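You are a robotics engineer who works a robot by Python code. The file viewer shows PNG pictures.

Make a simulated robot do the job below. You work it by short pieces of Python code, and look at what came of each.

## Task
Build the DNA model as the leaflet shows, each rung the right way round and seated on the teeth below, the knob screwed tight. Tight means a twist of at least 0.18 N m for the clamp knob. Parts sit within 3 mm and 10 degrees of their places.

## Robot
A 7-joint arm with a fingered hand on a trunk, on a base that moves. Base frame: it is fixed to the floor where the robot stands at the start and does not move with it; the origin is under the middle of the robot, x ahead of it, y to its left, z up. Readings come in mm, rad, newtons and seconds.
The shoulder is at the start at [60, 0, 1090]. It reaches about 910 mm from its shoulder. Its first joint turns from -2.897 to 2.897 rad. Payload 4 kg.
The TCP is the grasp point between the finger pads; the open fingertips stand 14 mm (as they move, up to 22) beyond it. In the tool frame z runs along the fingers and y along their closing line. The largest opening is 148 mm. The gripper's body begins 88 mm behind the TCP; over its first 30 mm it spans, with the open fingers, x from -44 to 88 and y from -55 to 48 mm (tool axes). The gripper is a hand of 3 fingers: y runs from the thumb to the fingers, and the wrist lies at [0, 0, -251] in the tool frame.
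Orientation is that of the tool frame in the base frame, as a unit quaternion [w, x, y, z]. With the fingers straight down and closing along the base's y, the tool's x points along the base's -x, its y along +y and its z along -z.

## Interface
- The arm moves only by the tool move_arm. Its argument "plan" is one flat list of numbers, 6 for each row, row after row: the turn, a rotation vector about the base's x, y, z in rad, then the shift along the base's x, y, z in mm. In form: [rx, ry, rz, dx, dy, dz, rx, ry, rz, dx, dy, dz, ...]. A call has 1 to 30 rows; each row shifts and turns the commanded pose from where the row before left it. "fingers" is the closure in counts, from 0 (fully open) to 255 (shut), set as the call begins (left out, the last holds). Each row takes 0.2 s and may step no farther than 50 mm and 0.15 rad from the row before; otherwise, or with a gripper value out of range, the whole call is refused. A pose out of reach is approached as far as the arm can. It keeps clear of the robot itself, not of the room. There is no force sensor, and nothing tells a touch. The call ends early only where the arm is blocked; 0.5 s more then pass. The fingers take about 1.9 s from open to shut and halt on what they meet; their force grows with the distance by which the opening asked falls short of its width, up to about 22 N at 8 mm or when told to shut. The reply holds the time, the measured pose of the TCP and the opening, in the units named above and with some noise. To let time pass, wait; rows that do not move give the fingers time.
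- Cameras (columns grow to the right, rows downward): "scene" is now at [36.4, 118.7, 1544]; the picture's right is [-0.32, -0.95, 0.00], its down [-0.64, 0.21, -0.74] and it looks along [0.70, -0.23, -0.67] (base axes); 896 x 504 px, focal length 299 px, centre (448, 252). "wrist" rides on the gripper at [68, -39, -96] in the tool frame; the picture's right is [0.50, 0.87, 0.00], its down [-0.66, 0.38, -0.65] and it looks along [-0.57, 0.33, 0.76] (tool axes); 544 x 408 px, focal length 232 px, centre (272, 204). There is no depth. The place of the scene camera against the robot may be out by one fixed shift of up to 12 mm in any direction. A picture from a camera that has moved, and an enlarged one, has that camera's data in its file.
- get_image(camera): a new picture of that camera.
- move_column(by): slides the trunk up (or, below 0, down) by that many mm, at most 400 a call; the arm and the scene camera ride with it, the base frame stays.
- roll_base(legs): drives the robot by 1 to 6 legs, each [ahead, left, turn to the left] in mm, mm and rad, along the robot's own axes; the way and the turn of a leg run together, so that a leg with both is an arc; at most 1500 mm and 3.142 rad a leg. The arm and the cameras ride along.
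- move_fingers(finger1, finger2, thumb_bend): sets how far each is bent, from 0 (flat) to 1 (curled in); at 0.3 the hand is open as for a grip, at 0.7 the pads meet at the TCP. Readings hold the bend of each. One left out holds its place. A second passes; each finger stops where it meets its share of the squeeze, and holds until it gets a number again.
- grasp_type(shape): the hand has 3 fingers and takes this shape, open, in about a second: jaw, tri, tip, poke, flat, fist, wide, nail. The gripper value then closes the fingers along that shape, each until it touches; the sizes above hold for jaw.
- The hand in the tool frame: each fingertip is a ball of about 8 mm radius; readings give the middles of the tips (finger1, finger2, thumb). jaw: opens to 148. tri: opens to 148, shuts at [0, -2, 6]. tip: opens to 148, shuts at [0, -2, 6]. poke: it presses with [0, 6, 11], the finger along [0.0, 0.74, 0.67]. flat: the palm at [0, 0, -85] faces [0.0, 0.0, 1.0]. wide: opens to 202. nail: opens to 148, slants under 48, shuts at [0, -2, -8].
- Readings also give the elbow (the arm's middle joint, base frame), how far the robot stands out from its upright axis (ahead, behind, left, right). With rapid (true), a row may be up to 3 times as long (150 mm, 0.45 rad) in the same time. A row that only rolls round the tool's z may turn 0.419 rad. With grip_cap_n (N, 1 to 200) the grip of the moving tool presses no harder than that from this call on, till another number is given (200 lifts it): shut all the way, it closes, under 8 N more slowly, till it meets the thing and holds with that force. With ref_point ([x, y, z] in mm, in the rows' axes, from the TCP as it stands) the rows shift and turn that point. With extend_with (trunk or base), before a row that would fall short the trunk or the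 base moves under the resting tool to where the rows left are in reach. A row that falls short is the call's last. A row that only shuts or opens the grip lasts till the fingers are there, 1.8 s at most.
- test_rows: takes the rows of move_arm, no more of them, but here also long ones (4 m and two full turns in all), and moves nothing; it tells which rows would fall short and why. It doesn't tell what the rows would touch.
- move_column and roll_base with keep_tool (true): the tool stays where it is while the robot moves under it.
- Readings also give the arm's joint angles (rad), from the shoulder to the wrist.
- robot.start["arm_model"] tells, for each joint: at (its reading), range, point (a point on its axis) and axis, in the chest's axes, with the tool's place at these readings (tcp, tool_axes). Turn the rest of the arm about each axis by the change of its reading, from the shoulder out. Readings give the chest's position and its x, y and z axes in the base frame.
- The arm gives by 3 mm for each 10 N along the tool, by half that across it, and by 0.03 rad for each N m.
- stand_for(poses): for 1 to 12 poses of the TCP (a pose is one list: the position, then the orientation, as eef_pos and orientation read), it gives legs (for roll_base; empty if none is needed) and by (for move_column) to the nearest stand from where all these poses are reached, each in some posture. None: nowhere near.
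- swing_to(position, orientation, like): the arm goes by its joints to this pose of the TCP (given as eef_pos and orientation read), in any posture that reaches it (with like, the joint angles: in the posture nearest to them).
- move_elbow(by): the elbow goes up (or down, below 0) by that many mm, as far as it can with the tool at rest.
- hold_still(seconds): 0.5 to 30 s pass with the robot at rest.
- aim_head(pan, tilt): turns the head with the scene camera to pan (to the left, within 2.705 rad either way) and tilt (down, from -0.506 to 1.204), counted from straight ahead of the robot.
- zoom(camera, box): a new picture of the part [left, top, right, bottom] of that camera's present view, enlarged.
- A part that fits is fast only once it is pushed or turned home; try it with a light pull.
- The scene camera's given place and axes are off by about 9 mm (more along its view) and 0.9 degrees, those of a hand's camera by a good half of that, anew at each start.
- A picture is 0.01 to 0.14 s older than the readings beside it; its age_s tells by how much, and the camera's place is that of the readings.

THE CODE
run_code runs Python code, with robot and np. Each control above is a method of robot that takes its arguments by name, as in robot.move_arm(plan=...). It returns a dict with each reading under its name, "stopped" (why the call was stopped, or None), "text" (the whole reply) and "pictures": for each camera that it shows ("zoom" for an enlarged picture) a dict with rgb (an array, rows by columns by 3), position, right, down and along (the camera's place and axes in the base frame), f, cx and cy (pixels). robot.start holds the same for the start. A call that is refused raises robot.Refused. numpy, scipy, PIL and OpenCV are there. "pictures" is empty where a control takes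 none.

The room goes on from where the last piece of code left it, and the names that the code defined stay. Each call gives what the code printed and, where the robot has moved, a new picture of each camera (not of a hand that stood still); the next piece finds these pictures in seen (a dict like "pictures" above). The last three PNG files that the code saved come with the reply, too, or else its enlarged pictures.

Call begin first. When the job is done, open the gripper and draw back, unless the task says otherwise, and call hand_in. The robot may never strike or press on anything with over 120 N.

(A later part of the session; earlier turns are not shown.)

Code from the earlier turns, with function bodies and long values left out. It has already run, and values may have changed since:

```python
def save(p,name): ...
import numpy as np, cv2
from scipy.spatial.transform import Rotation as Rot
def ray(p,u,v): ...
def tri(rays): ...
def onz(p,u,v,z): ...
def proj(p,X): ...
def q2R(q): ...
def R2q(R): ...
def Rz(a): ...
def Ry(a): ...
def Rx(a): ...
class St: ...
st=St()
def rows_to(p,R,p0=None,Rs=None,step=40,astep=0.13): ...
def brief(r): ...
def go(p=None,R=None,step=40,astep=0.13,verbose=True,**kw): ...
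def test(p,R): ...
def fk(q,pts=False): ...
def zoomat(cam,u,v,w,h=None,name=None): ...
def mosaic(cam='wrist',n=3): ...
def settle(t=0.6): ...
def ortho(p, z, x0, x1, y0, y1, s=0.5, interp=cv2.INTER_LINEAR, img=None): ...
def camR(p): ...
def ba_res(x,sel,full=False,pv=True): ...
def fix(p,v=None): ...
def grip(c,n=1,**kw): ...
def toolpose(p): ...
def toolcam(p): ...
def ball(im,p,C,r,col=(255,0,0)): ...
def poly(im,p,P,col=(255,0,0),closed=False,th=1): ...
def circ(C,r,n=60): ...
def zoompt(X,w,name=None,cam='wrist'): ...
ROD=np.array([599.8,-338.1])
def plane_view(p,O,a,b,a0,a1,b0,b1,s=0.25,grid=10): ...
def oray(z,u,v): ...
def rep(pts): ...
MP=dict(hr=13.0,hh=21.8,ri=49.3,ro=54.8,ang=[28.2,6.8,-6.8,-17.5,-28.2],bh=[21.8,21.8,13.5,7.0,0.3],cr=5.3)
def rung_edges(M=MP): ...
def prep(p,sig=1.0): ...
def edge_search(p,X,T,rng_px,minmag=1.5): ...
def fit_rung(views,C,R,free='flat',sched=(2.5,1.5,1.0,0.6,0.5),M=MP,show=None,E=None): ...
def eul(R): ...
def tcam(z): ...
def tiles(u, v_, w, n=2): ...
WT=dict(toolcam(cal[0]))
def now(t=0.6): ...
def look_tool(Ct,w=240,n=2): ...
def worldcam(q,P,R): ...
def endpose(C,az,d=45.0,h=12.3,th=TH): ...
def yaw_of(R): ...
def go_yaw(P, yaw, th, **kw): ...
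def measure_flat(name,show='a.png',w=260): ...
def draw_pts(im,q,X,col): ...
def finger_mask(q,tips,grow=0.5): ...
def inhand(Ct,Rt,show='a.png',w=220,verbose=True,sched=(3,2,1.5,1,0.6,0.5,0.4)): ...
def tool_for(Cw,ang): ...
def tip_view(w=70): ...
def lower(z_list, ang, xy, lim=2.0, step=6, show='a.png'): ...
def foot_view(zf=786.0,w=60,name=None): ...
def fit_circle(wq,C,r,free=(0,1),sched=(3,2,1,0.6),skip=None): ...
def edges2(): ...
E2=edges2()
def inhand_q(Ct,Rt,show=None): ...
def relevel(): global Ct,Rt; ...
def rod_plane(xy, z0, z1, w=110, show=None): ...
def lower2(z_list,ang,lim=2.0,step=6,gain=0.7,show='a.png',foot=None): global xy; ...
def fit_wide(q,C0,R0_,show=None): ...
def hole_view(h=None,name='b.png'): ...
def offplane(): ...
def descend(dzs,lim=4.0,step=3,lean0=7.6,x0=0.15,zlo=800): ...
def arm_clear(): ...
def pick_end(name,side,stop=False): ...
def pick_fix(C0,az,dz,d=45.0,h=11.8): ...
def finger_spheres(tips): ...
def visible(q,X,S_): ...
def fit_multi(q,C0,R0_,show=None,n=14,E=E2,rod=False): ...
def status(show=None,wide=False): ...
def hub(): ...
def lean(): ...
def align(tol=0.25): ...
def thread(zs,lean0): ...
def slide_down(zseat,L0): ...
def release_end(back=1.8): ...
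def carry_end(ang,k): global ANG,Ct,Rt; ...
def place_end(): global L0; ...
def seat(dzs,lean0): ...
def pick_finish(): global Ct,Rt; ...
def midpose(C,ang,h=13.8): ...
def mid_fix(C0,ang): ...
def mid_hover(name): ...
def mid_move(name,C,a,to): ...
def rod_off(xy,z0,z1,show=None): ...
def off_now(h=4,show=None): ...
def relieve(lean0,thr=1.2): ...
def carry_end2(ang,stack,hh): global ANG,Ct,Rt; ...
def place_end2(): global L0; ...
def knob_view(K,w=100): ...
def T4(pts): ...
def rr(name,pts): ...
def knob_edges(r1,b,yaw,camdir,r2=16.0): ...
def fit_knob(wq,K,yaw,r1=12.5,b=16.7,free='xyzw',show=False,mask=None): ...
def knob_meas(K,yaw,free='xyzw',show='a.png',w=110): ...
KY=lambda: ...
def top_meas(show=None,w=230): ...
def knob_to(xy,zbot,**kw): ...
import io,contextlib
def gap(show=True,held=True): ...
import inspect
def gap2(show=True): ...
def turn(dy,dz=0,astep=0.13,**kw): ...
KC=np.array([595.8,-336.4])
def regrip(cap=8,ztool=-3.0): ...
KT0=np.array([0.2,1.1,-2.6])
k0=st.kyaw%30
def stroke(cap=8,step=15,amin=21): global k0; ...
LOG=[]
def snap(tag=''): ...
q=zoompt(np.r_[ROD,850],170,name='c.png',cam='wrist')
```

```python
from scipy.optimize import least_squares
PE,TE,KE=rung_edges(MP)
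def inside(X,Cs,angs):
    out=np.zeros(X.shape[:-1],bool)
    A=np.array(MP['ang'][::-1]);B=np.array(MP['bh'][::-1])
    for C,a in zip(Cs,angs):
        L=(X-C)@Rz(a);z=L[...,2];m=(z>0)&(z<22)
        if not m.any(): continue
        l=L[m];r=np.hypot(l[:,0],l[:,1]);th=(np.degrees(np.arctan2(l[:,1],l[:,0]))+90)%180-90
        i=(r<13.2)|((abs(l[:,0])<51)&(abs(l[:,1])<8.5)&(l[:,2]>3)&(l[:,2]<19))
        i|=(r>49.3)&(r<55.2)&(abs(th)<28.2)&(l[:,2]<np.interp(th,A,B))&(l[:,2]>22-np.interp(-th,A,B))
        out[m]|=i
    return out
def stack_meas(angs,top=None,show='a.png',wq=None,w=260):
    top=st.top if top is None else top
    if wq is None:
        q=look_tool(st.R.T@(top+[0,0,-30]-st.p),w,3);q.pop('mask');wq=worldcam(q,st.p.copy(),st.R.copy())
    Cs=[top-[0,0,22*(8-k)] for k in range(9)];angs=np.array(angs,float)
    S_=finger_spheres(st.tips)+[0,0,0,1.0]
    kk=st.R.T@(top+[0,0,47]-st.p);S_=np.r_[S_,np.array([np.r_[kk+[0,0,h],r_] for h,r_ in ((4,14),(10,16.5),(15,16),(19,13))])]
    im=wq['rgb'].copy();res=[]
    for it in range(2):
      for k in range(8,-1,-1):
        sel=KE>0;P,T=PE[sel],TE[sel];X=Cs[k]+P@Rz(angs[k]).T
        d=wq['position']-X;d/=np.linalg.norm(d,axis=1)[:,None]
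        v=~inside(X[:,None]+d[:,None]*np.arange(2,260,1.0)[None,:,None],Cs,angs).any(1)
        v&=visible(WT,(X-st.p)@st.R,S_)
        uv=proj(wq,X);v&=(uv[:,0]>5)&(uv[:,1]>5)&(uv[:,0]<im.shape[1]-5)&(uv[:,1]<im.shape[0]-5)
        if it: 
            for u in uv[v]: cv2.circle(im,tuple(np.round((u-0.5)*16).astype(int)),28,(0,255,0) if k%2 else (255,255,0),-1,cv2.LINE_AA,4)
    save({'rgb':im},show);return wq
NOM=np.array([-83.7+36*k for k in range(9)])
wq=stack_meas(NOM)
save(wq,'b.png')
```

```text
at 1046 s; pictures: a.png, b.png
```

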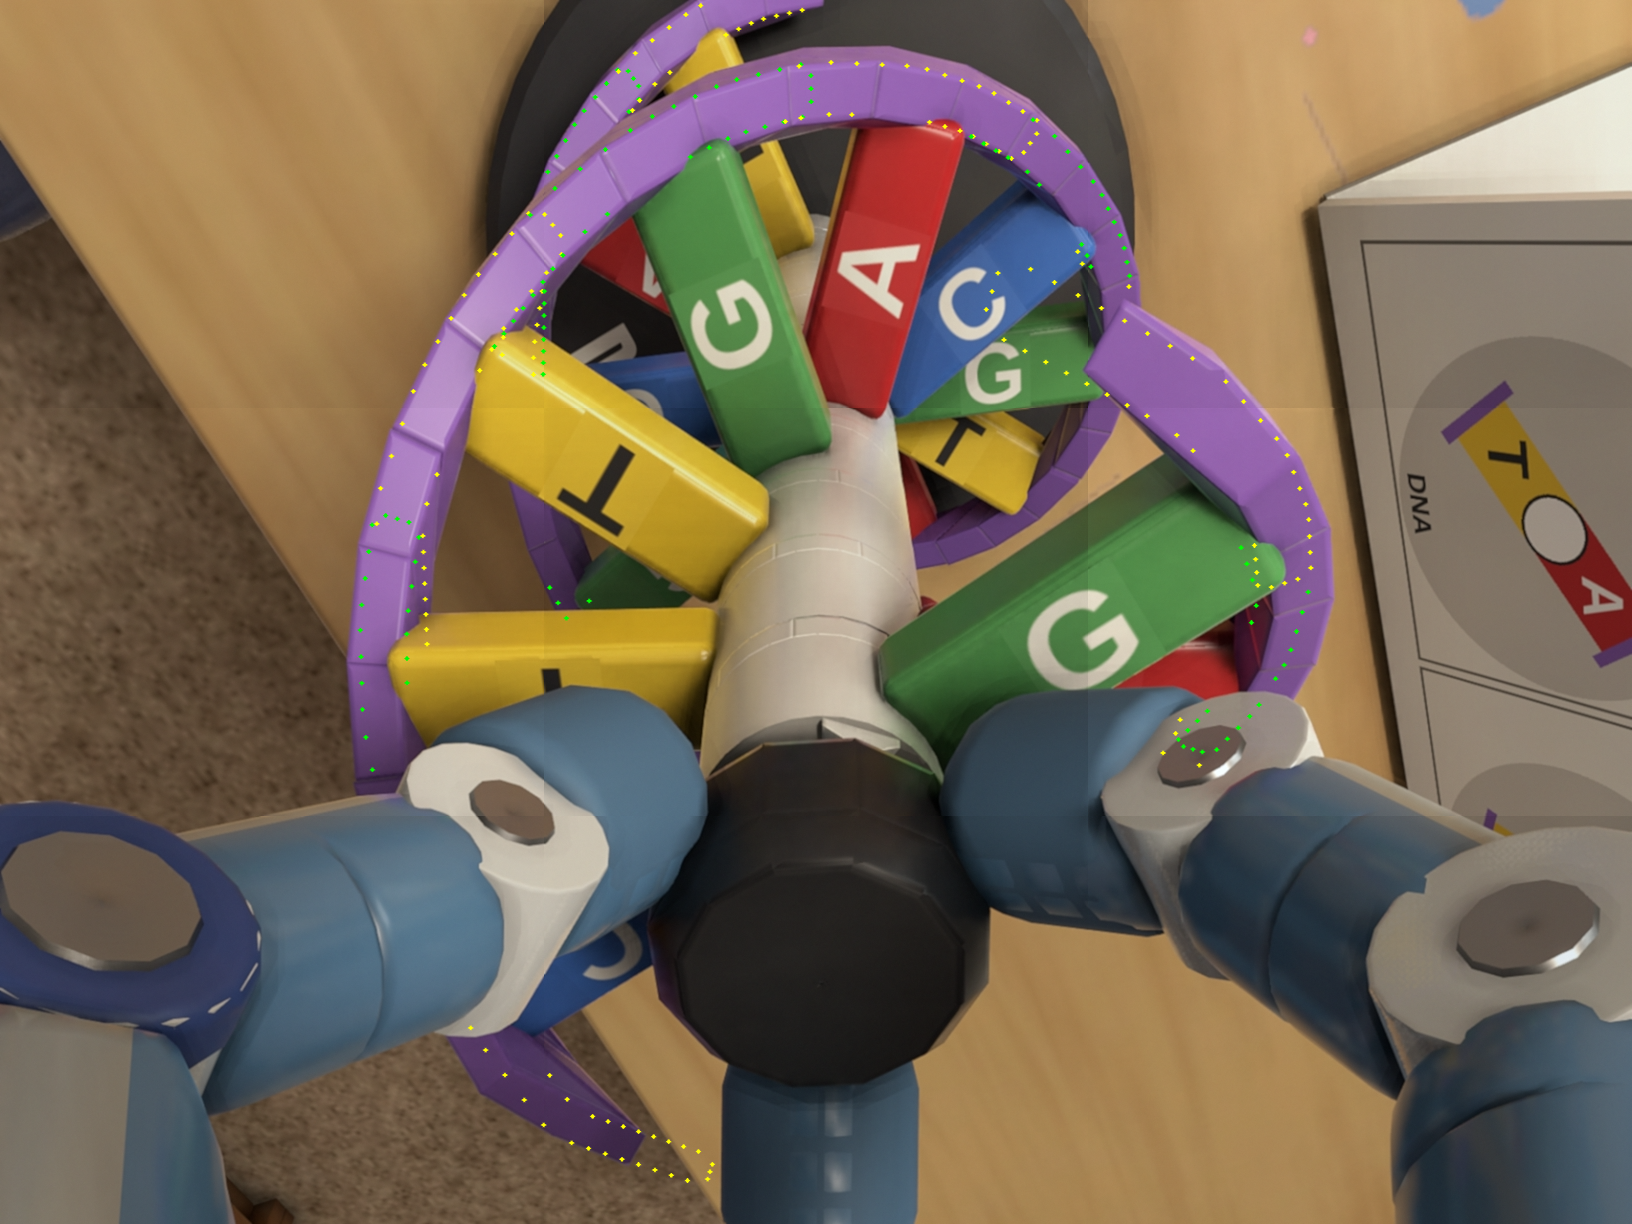

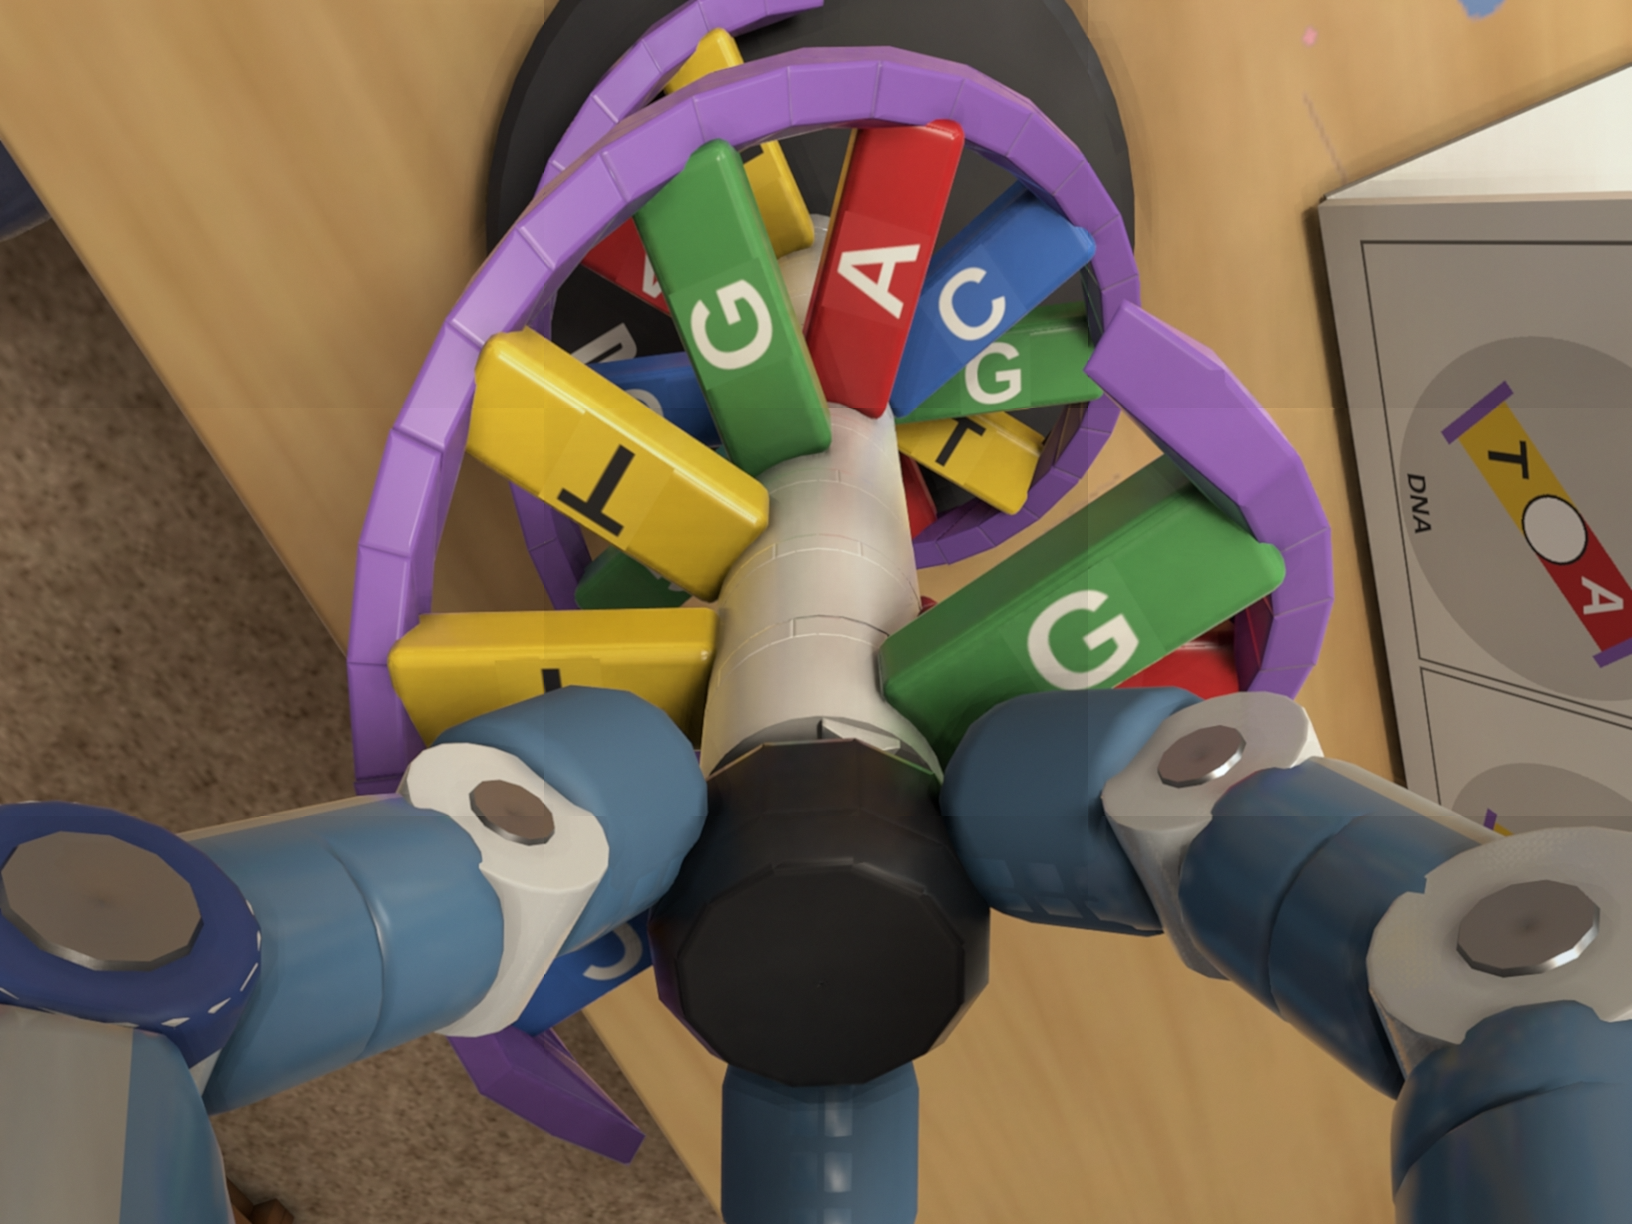

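```python
def strip(wq,k,ang,side,top=None,zt=19,s=8):
    top=st.top if top is None else top
    C=top-[0,0,22*(8-k)]
    xs=np.arange(10,52,1/s);ys=np.arange(14,-14,-1/s);X,Y=np.meshgrid(xs,ys)
    P=C+np.stack([X,Y,0*X+zt],-1).reshape(-1,3)@Rz(ang+180*side).T
    uv=(proj(wq,P)-0.5).astype(np.float32).reshape(X.shape+(2,))
    return cv2.remap(wq['rgb'],uv[...,0],uv[...,1],cv2.INTER_CUBIC)
def strips(wq,angs,name='a.png'):
    rows=[]
    for side in (0,1):
        ims=[]
        for k in range(9):
            im=strip(wq,k,angs[k],side,s=5).copy()
            for y in (-7,0,7): cv2.line(im,(0,int((14-y)*5)),(im.shape[1],int((14-y)*5)),(255,255,255),1)
            cv2.putText(im,str(k+1),(3,14),0,0.5,(255,255,255),1);ims.append(im)
        rows.append(np.hstack(ims))
    save({'rgb':np.vstack(rows)},name)
strips(wq,NOM)
for k,uv in {9:(1083,640),7:(597,490),6:(731,325),5:(878,277),4:(971,303),3:(993,374),2:(962,440)}.items():
    for zt in (19,):
        C=st.top-[0,0,22*(9-k)];X=onz(wq,uv[0],uv[1],C[2]+zt) if 'u' in inspect.signature(onz).parameters else onz(wq,uv,C[2]+zt)
        d=X-C;print(k,'r %.1f'%np.hypot(*d[:2]),'dang %.1f'%((np.degrees(np.arctan2(d[1],d[0]))-NOM[k-1]+90)%180-90))
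```

```text
9 r 31.6 dang -9.3
7 r 31.6 dang -8.8
6 r 31.8 dang -9.3
5 r 31.4 dang -8.8
4 r 32.0 dang -5.0
3 r 31.1 dang -2.2
2 r 31.6 dang -0.2
at 1046 s; pictures: a.png
```

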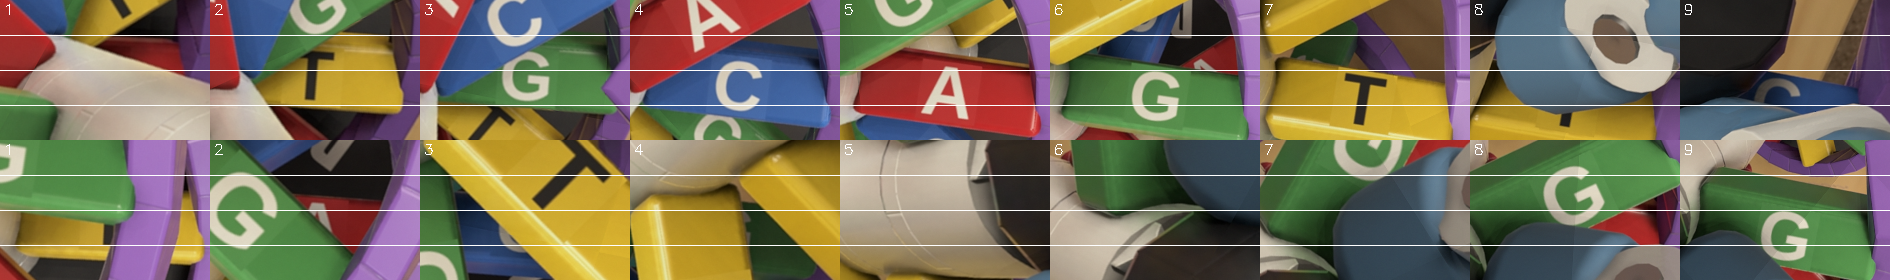

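```python
snap('held')
r=grip(175,n=4); r=settle(0.6); st.tips=np.array(r['fingertips'],float)
snap('released')
gap2(False)
def hand_motion(A,B,zplane=755.):
    # motion of the wrist camera between two pictures taken at about the same commanded pose
    a=cv2.cvtColor(A['im']['rgb'],cv2.COLOR_RGB2GRAY);b=cv2.cvtColor(B['im']['rgb'],cv2.COLOR_RGB2GRAY)
    m=np.full(a.shape,255,np.uint8);m[310:]=0;m[130:,70:480]=0;m[0:230,195:365]=0;m[290:,60:490]=0
    p=cv2.goodFeaturesToTrack(a,400,0.005,5,mask=m)
    q,s,e=cv2.calcOpticalFlowPyrLK(a,b,p,None,winSize=(15,15),maxLevel=3)
    p2,s2,e=cv2.calcOpticalFlowPyrLK(b,a,q,None,winSize=(15,15),maxLevel=3)
    ok=(s[:,0]>0)&(np.linalg.norm((p2-p)[:,0],axis=1)<0.2);p=p[ok,0]+0.5;q=q[ok,0]+0.5
    ca=worldcam(WT,A['p'],A['R']);cb=worldcam(WT,B['p'],B['R'])
    D=np.array([ray(ca,u) if len(inspect.signature(ray).parameters)==2 else ray(ca,*u) for u in p]);o=ca['position']
    X=[]
    for d in D:
        t=1500.
        if d[2]<-0.05:
            t=min(1500.,-o[2]/d[2]);tt=(zplane-o[2])/d[2];x=o+tt*d
            if x[0]>470 and x[0]<1050 and x[1]>-800: t=tt
        nL=np.array([-275,0,145.]);nL/=np.linalg.norm(nL)
        if d@nL<0:
            tt=((np.array([700,-366,755])-o)@nL)/(d@nL);x=o+tt*d
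            if 755<x[2]<1030 and -700<x[1]<-366 and tt>0: t=min(t,tt)
        X.append(o+t*d)
    X=np.array(X)
    def res(v):
        Rr=Rot.from_rotvec(v[:3]/1000).as_matrix();c=worldcam(WT,B['p']+v[3:],Rr@B['R'])
        return np.r_[(proj(c,X)-q).ravel(),v[3:]*0.05]
    s=least_squares(res,np.zeros(6),loss='cauchy',f_scale=0.15)
    print('n',len(p),'turn mrad',s.x[:3].round(2),'shift',s.x[3:].round(2),'res',np.median(abs(s.fun)).round(3));return s.x
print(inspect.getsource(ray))
hand_motion(LOG[-3],LOG[-2]);hand_motion(LOG[-2],LOG[-1])
def letters(wq,ang=NOM):
    strips(wq,ang)
q=look_tool(st.R.T@(st.top+[0,0,-30]-st.p),260,3);q.pop('mask');wq2=worldcam(q,st.p.copy(),st.R.copy());strips(wq2,NOM);save(wq2,'b.png')
```

```text
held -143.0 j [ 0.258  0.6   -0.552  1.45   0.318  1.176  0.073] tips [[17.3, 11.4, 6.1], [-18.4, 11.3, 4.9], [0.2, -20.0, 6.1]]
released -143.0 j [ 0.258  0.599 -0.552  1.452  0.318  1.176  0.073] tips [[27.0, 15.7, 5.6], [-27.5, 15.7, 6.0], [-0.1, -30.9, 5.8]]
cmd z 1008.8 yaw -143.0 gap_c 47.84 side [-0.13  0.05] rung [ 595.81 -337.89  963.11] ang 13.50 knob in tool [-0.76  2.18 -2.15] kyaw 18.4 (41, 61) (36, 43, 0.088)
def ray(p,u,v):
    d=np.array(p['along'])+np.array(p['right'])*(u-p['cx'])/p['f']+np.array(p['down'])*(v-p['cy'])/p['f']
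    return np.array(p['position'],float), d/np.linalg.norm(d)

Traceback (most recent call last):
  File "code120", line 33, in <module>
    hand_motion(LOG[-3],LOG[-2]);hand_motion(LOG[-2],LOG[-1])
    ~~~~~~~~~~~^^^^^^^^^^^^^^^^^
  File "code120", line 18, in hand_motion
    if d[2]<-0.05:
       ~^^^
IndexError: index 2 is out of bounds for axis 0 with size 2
at 1052 s; pictures: scene, wrist, 4392_zoom.png, 4393_zoom.png, 4394_zoom.png
```

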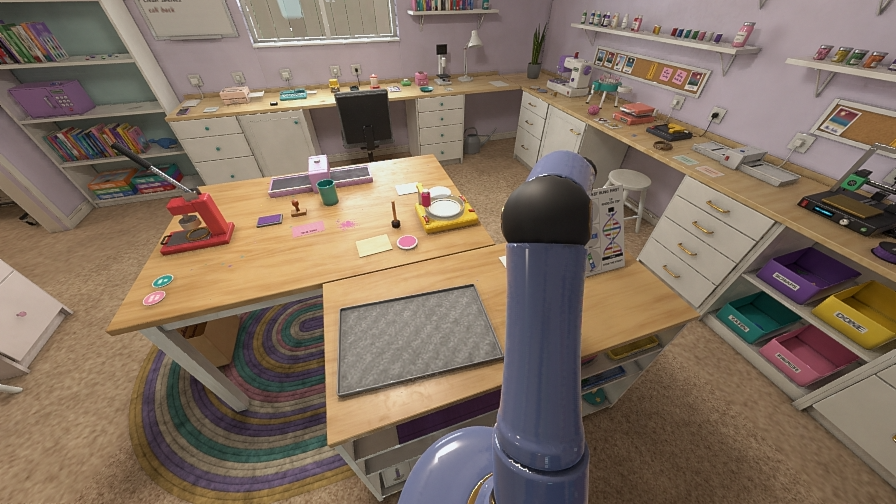

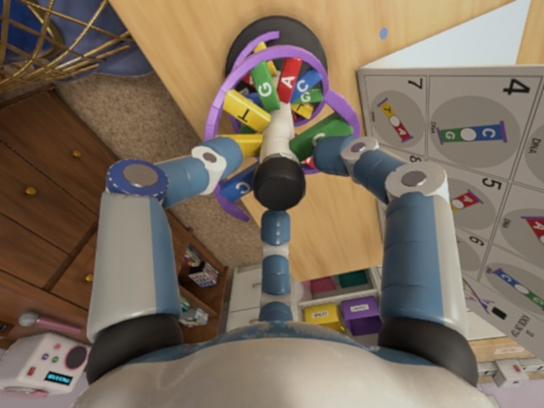

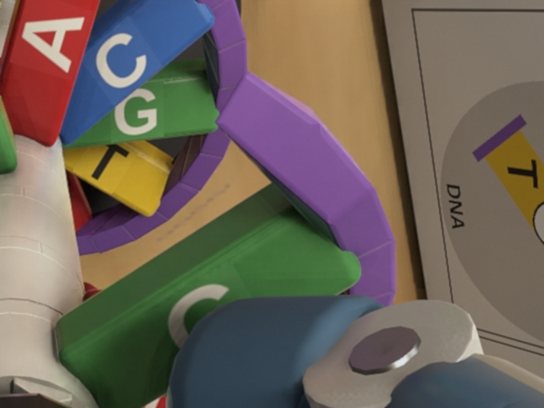

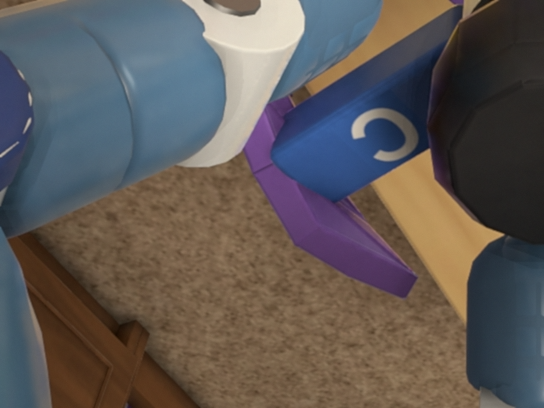

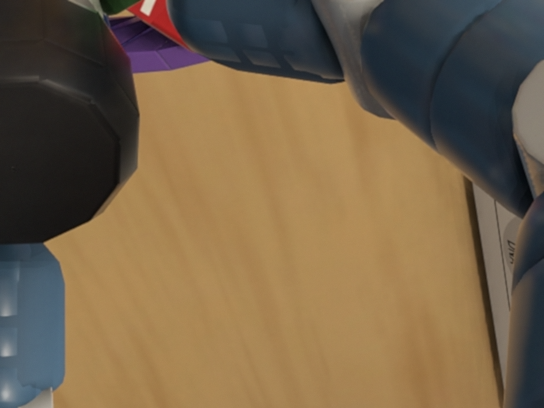

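```python
src=inspect.getsource(hand_motion).replace("D=np.array([ray(ca,u) if len(inspect.signature(ray).parameters)==2 else ray(ca,*u) for u in p])","D=np.array([ray(ca,*u)[1] for u in p])")
exec(src)
hand_motion(LOG[-3],LOG[-2]);hand_motion(LOG[-2],LOG[-1])
q=look_tool(st.R.T@(st.top+[0,0,-30]-st.p),260,3);q.pop('mask');wq2=worldcam(q,st.p.copy(),st.R.copy());strips(wq2,NOM);save(wq2,'b.png')
```

```text
n 192 turn mrad [ 0.35 -0.33  0.19] shift [-0.21  0.07  0.02] res 0.159
n 229 turn mrad [ 0.71  1.   -0.25] shift [-0.38  0.89 -0.19] res 0.13
at 1052 s; pictures: a.png, b.png
```

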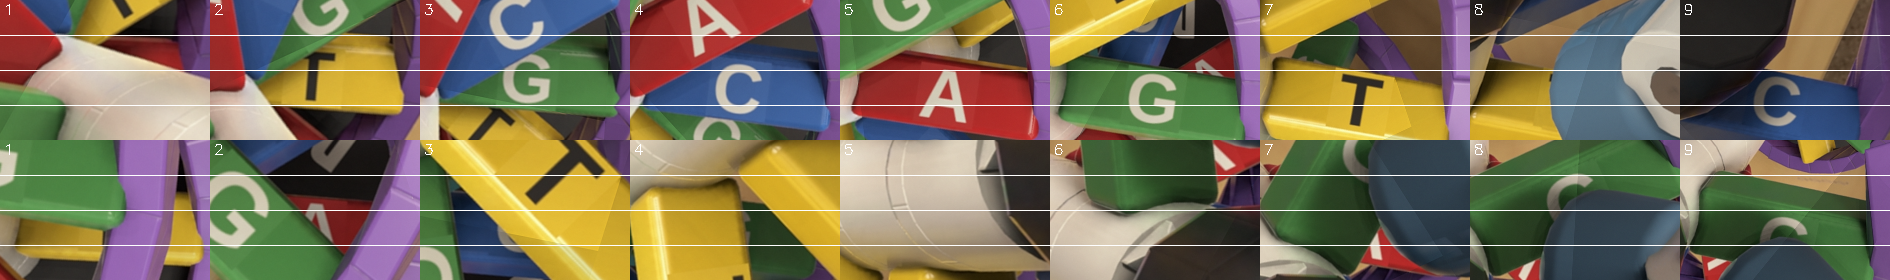

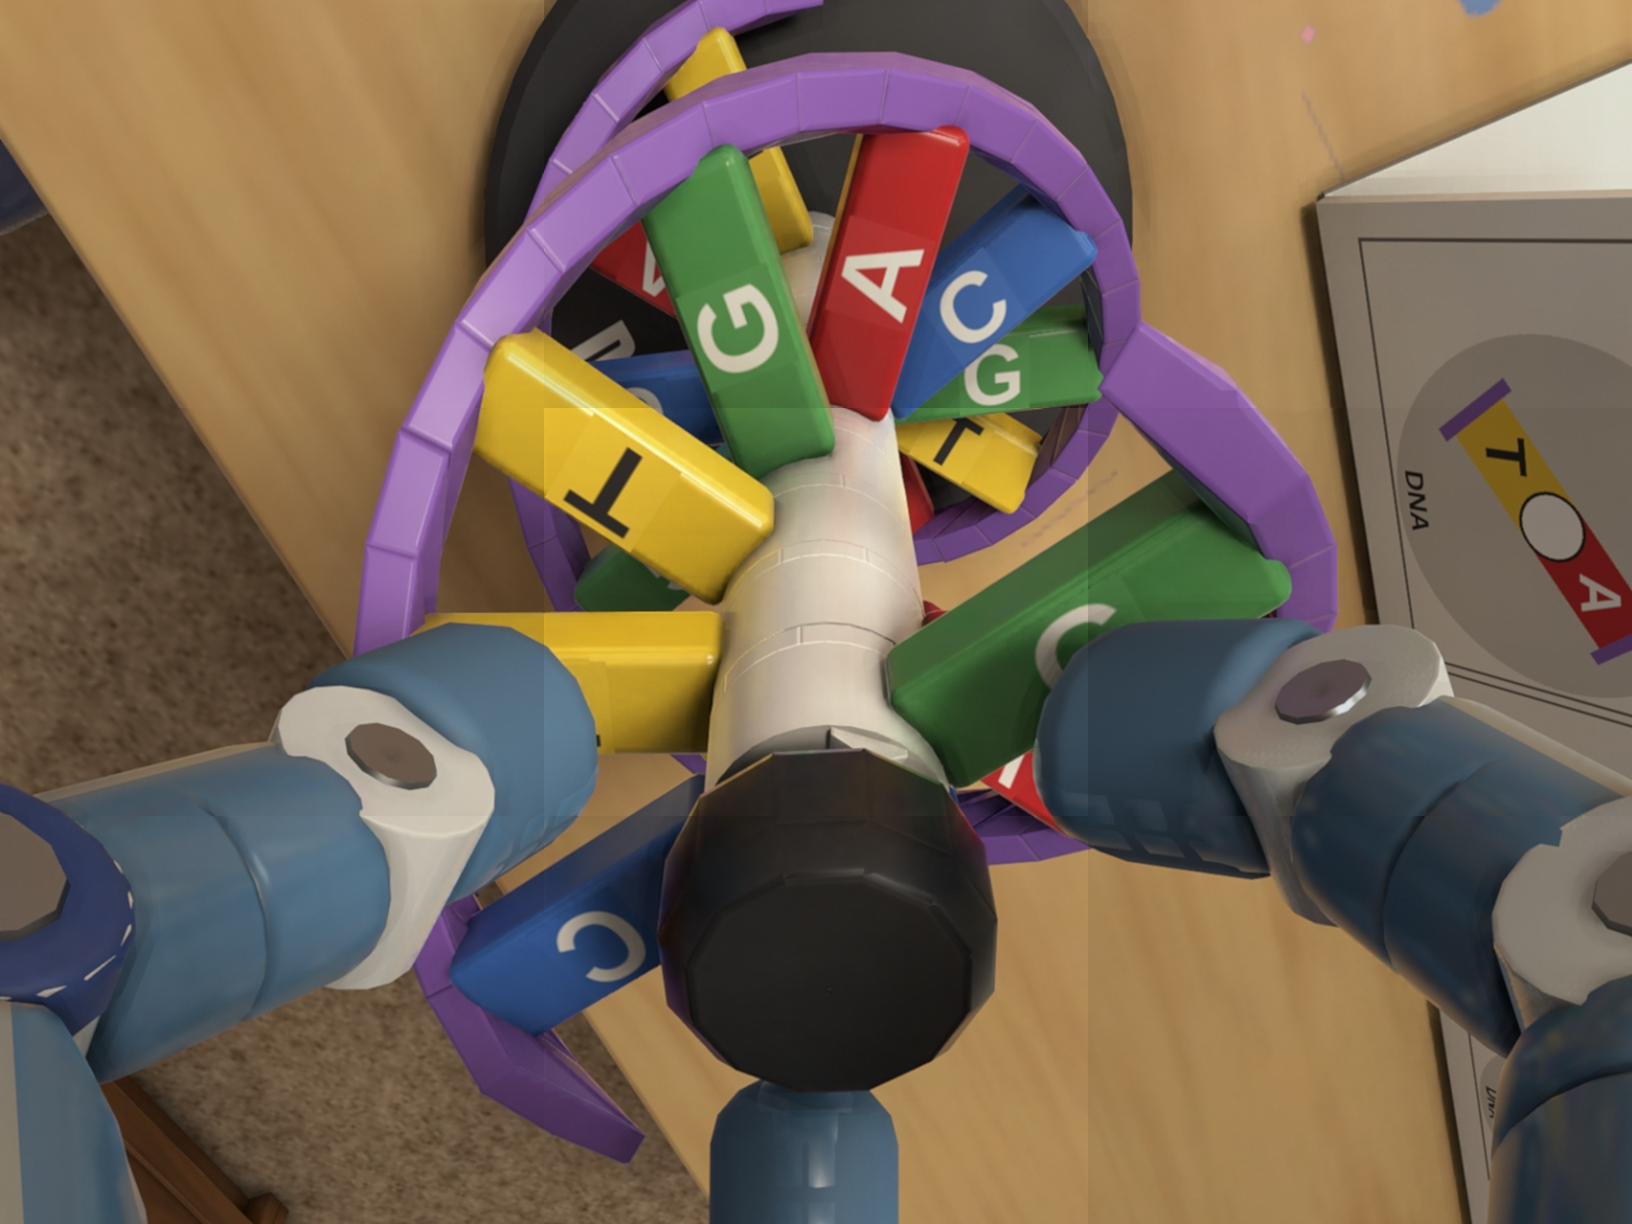

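```python
go(st.p+[0,0,0.5],verbose=False)
turn(76.7,0,astep=0.2,verbose=False);turn(76.7,0,astep=0.2,verbose=False)
st.topang=14.0
def centre(n=3,zt=-3.0):
    global KC
    for i in range(n):
        gap2(False)
        K=st.top+[0,0,47.0];t=st.R.T@(K-st.p);e=t-np.r_[0.0,0.6,zt]
        print('off',e.round(2))
        if np.hypot(*e[:2])<0.35 and abs(e[2])<1: break
        go(st.p+st.R@e,verbose=False)
    KC=(st.p+st.R@np.r_[KT0[:2],0])[:2].copy()
KT0=np.array([0.0,0.6,-2.6]);st.Kt=KT0.copy()
centre(4)
snap('open')
r=grip(255,n=4,grip_cap_n=8); r=settle(0.6); st.tips=np.array(r['fingertips'],float)
snap('gripped');hand_motion(LOG[-2],LOG[-1])
gap2()
```

```text
cmd z 1009.3 yaw 10.4 gap_c 47.05 side [-0.37  0.42] rung [ 595.98 -338.48  963.29] ang 13.17 knob in tool [ 0.69 -0.49 -1.03] kyaw 15.7 (48, 68) (57, 70, 0.063)
off [ 0.4  -1.58  2.01]
cmd z 1007.3 yaw 10.4 gap_c 47.32 side [-0.33  0.36] rung [ 595.15 -338.66  962.96] ang 12.62 knob in tool [ 1.1   0.97 -2.99] kyaw 15.5 (48, 68) (55, 66, 0.064)
off [ 0.85 -0.03  0.33]
cmd z 1007.0 yaw 10.4 gap_c 47.37 side [-0.36  0.4 ] rung [ 595.24 -339.14  962.78] ang 12.67 knob in tool [ 0.28  0.57 -3.19] kyaw 15.7 (50, 68) (54, 64, 0.063)
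off [ 0.   -0.49  0.18]
cmd z 1006.8 yaw 10.4 gap_c 47.32 side [-0.36  0.4 ] rung [ 595.56 -338.65  962.95] ang 12.64 knob in tool [-0.13  1.48 -3.5 ] kyaw 15.5 (45, 68) (53, 68, 0.061)
off [-0.41  0.42 -0.17]
open 10.400000000000006 j [ 0.641  0.559  0.007  1.435  0.002  1.152 -2.388] tips [[27.0, 15.7, 5.6], [-27.5, 15.7, 6.0], [-0.1, -30.9, 5.8]]
gripped 10.400000000000006 j [ 0.641  0.559  0.007  1.435  0.002  1.152 -2.388] tips [[19.1, 11.2, 5.7], [-20.0, 10.9, 6.2], [-0.0, -21.1, 6.0]]
n 386 turn mrad [0.17 0.08 0.58] shift [-0.07 -0.21 -0.2 ] res 0.037
cmd z 1007.0 yaw 10.4 gap_c 47.21 side [-0.35  0.39] rung [ 595.49 -338.89  963.7 ] ang 12.81 knob in tool [ 0.39  0.82 -3.96] kyaw 15.3 (52, 60) (48, 57, 0.064)
at 1066 s; pictures: scene, wrist, b.png, a.png
```

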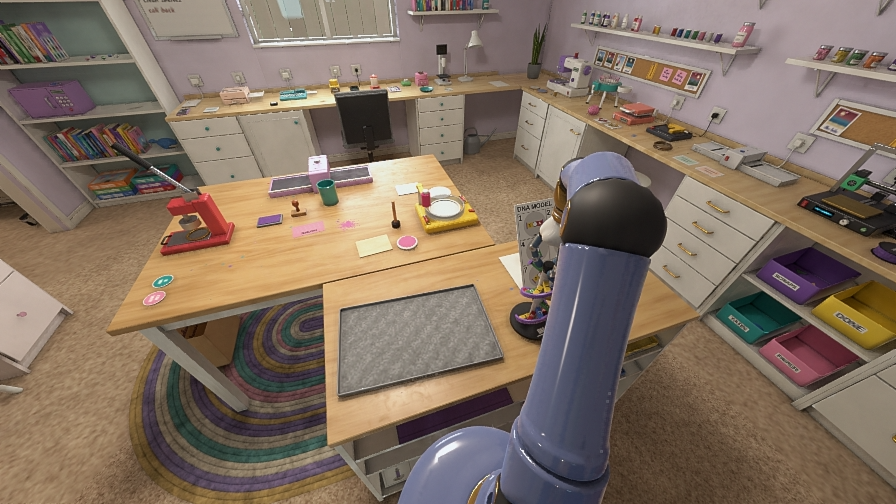

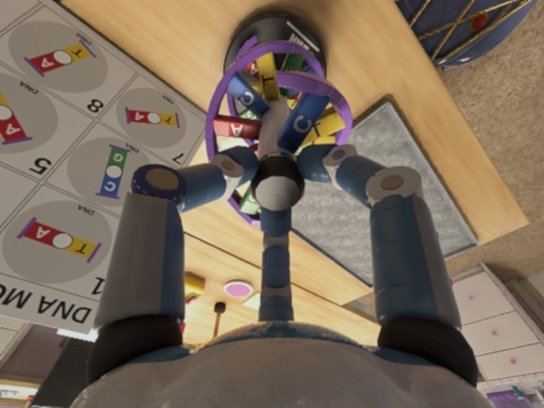

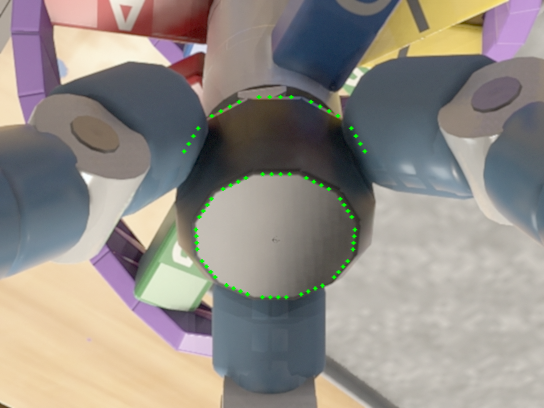

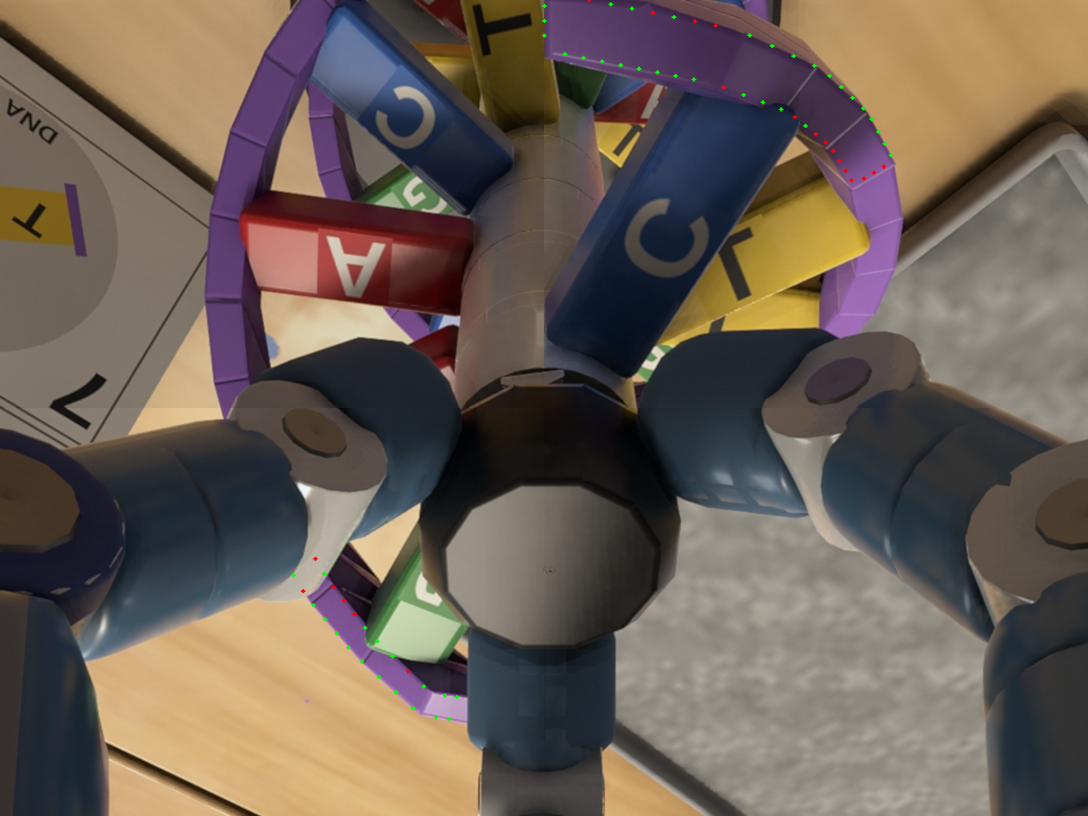

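```python
def hm(A,B):
    with contextlib.redirect_stdout(io.StringIO()): return hand_motion(A,B)
lag=0;REF=LOG[-1]
for i in range(5):
    prev=st.topang;turn(-5,0,astep=0.03,verbose=False); st.topang-=2; g,a=gap2(); snap()
    v=hm(LOG[-2],LOG[-1]);lag+=v[2];print('   step',v.round(2),'lag mrad %.1f'%lag)
    if abs(st.kyaw%30-15.4)>4 or lag>8: break
```

```text
cmd z 1007.0 yaw 5.4 gap_c 47.27 side [-0.39  0.51] rung [ 595.22 -338.91  963.51] ang 11.55 knob in tool [ 0.7   0.92 -3.83] kyaw 18.5 (49, 58) (42, 54, 0.082)
 5.400000000000006 j [ 0.63   0.56  -0.01   1.431  0.012  1.155 -2.31 ] tips [[18.8, 10.3, 6.2], [-18.3, 11.0, 5.0], [-0.2, -20.1, 6.2]]
   step [0.82 1.63 2.02 0.63 0.12 0.11] lag mrad 2.0
cmd z 1007.0 yaw 0.4 gap_c 46.50 side [-0.27  0.42] rung [ 595.46 -338.7   963.91] ang 8.31 knob in tool [ 0.37  0.98 -3.46] kyaw 18.8 (46, 60) (42, 49, 0.075)
 0.4000000000000057 j [ 0.62   0.56  -0.026  1.433  0.021  1.154 -2.232] tips [[18.8, 10.6, 6.3], [-18.2, 10.8, 5.4], [-0.2, -20.1, 6.2]]
   step [-1.22  0.65  3.62  0.26  0.27 -0.01] lag mrad 5.6
cmd z 1007.0 yaw -4.6 gap_c 45.67 side [ 0.12 -0.23] rung [ 595.61 -337.98  964.4 ] ang 6.64 knob in tool [-0.13  1.06 -3.13] kyaw 17.0 (45, 57) (45, 51, 0.102)
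 -4.599999999999994 j [ 0.606  0.559 -0.045  1.435  0.031  1.152 -2.147] tips [[18.3, 11.0, 5.7], [-19.3, 10.0, 5.4], [-0.2, -20.1, 6.2]]
   step [-2.56  1.19 -6.55  0.05  0.44  0.09] lag mrad -0.9
cmd z 1007.0 yaw -9.6 gap_c 46.38 side [-0.13  0.31] rung [ 595.69 -338.12  963.19] ang 5.07 knob in tool [ 0.15  1.44 -2.62] kyaw 18.0 (48, 55) (49, 56, 0.092)
 -9.599999999999994 j [ 0.593  0.56  -0.063  1.431  0.038  1.154 -2.066] tips [[18.6, 11.0, 6.0], [-17.6, 11.0, 5.0], [-0.2, -20.1, 6.2]]
   step [-3.23  2.29 -1.56  0.54  0.53  0.05] lag mrad -2.5
cmd z 1007.0 yaw -14.6 gap_c 46.92 side [ 0.02 -0.06] rung [ 595.78 -337.75  962.66] ang 3.97 knob in tool [-0.01  1.47 -2.63] kyaw 18.7 (47, 57) (48, 55, 0.11)
 -14.599999999999994 j [ 0.583  0.557 -0.079  1.44   0.049  1.145 -1.99 ] tips [[18.6, 11.0, 6.0], [-17.6, 11.0, 5.0], [-0.2, -20.1, 6.2]]
   step [-1.94 -6.79  1.38 -0.37  0.1   0.09] lag mrad -1.1
at 1081 s; pictures: scene, wrist, b.png, a.png
```

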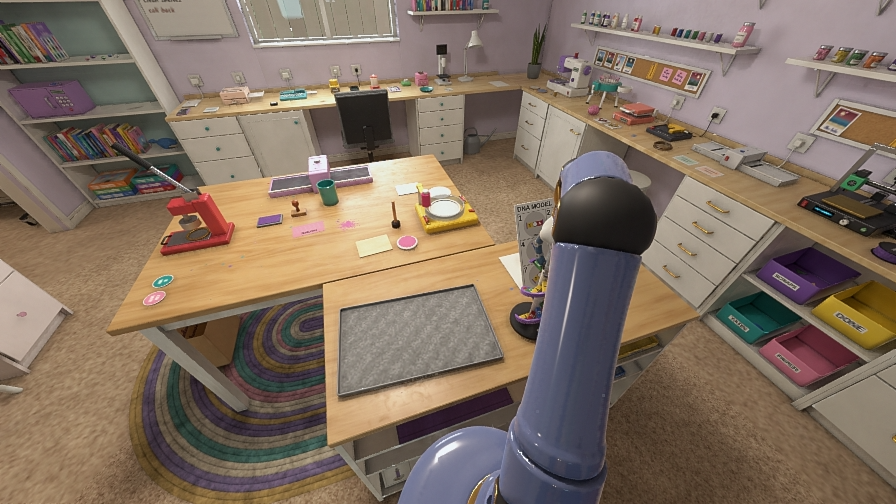

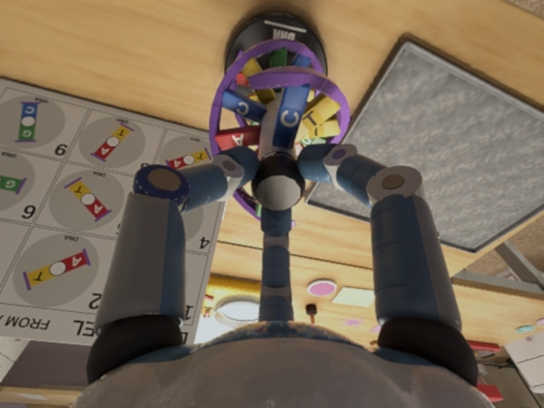

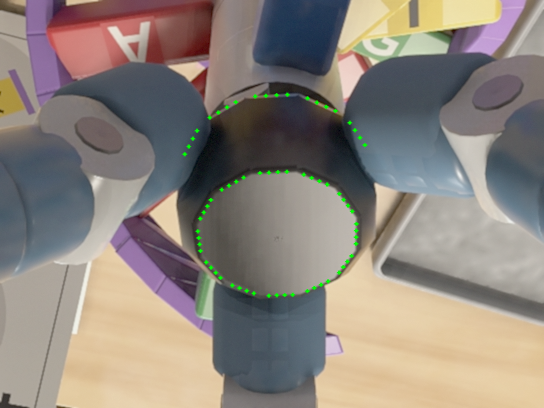

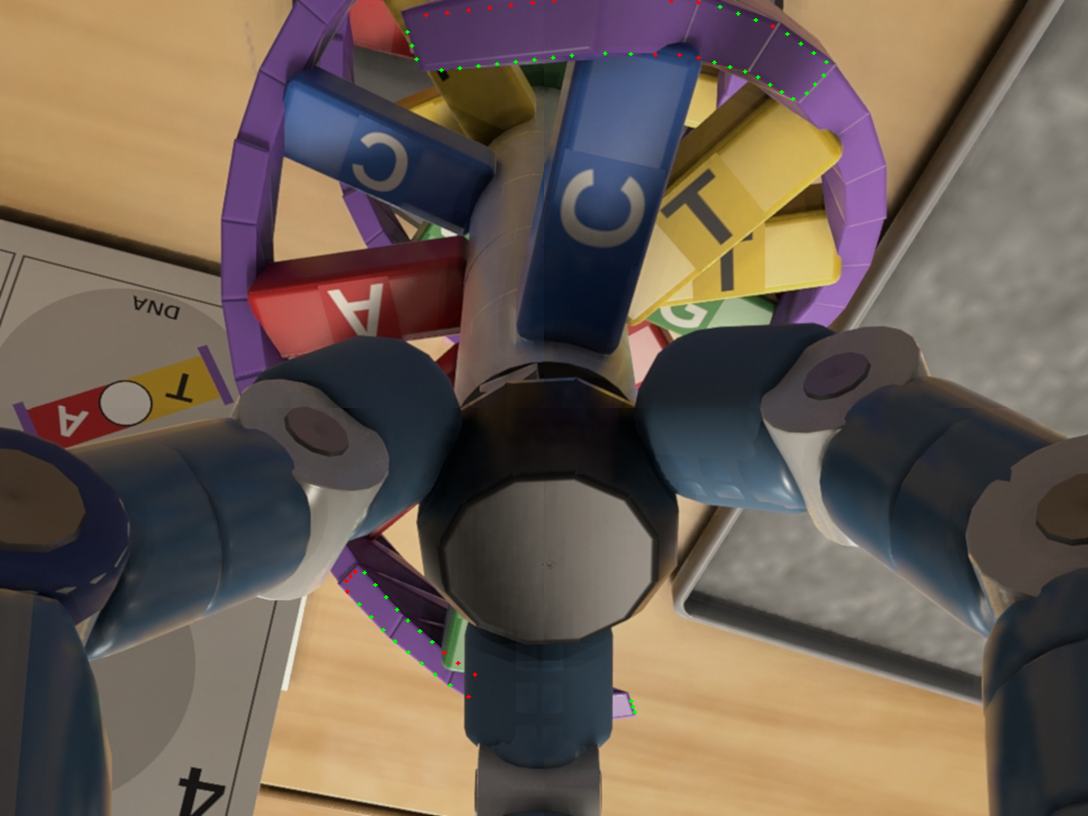

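```python
def rect(cam,c,z,half=90,s=3):
    xs=np.arange(-half,half,1/s);U,V=np.meshgrid(xs,xs)
    P=np.stack([c[0]-V,c[1]-U,0*U+z],-1).reshape(-1,3)
    uv=(proj(cam,P)-0.5).astype(np.float32).reshape(U.shape+(2,))
    return cv2.remap(cam['rgb'],uv[...,0],uv[...,1],cv2.INTER_CUBIC)
ims=[]
for L in (LOG[-7],LOG[-5],LOG[-3],LOG[-1]):
    c=worldcam(WT,L['p'],L['R']);c['rgb']=L['im']['rgb']
    im=rect(c,st.top,772,half=80,s=3);cv2.putText(im,'%.1f'%L['yaw'],(5,20),0,0.7,(255,255,255),2);ims.append(im)
save({'rgb':np.hstack(ims)},'c.png')
q=look_tool(st.R.T@(st.top+[0,0,-40]-st.p),260,3);q.pop('mask');wq3=worldcam(q,st.p.copy(),st.R.copy());strips(wq3,NOM);save(wq3,'b.png')
```

```text
at 1081 s; pictures: c.png, a.png, b.png
```

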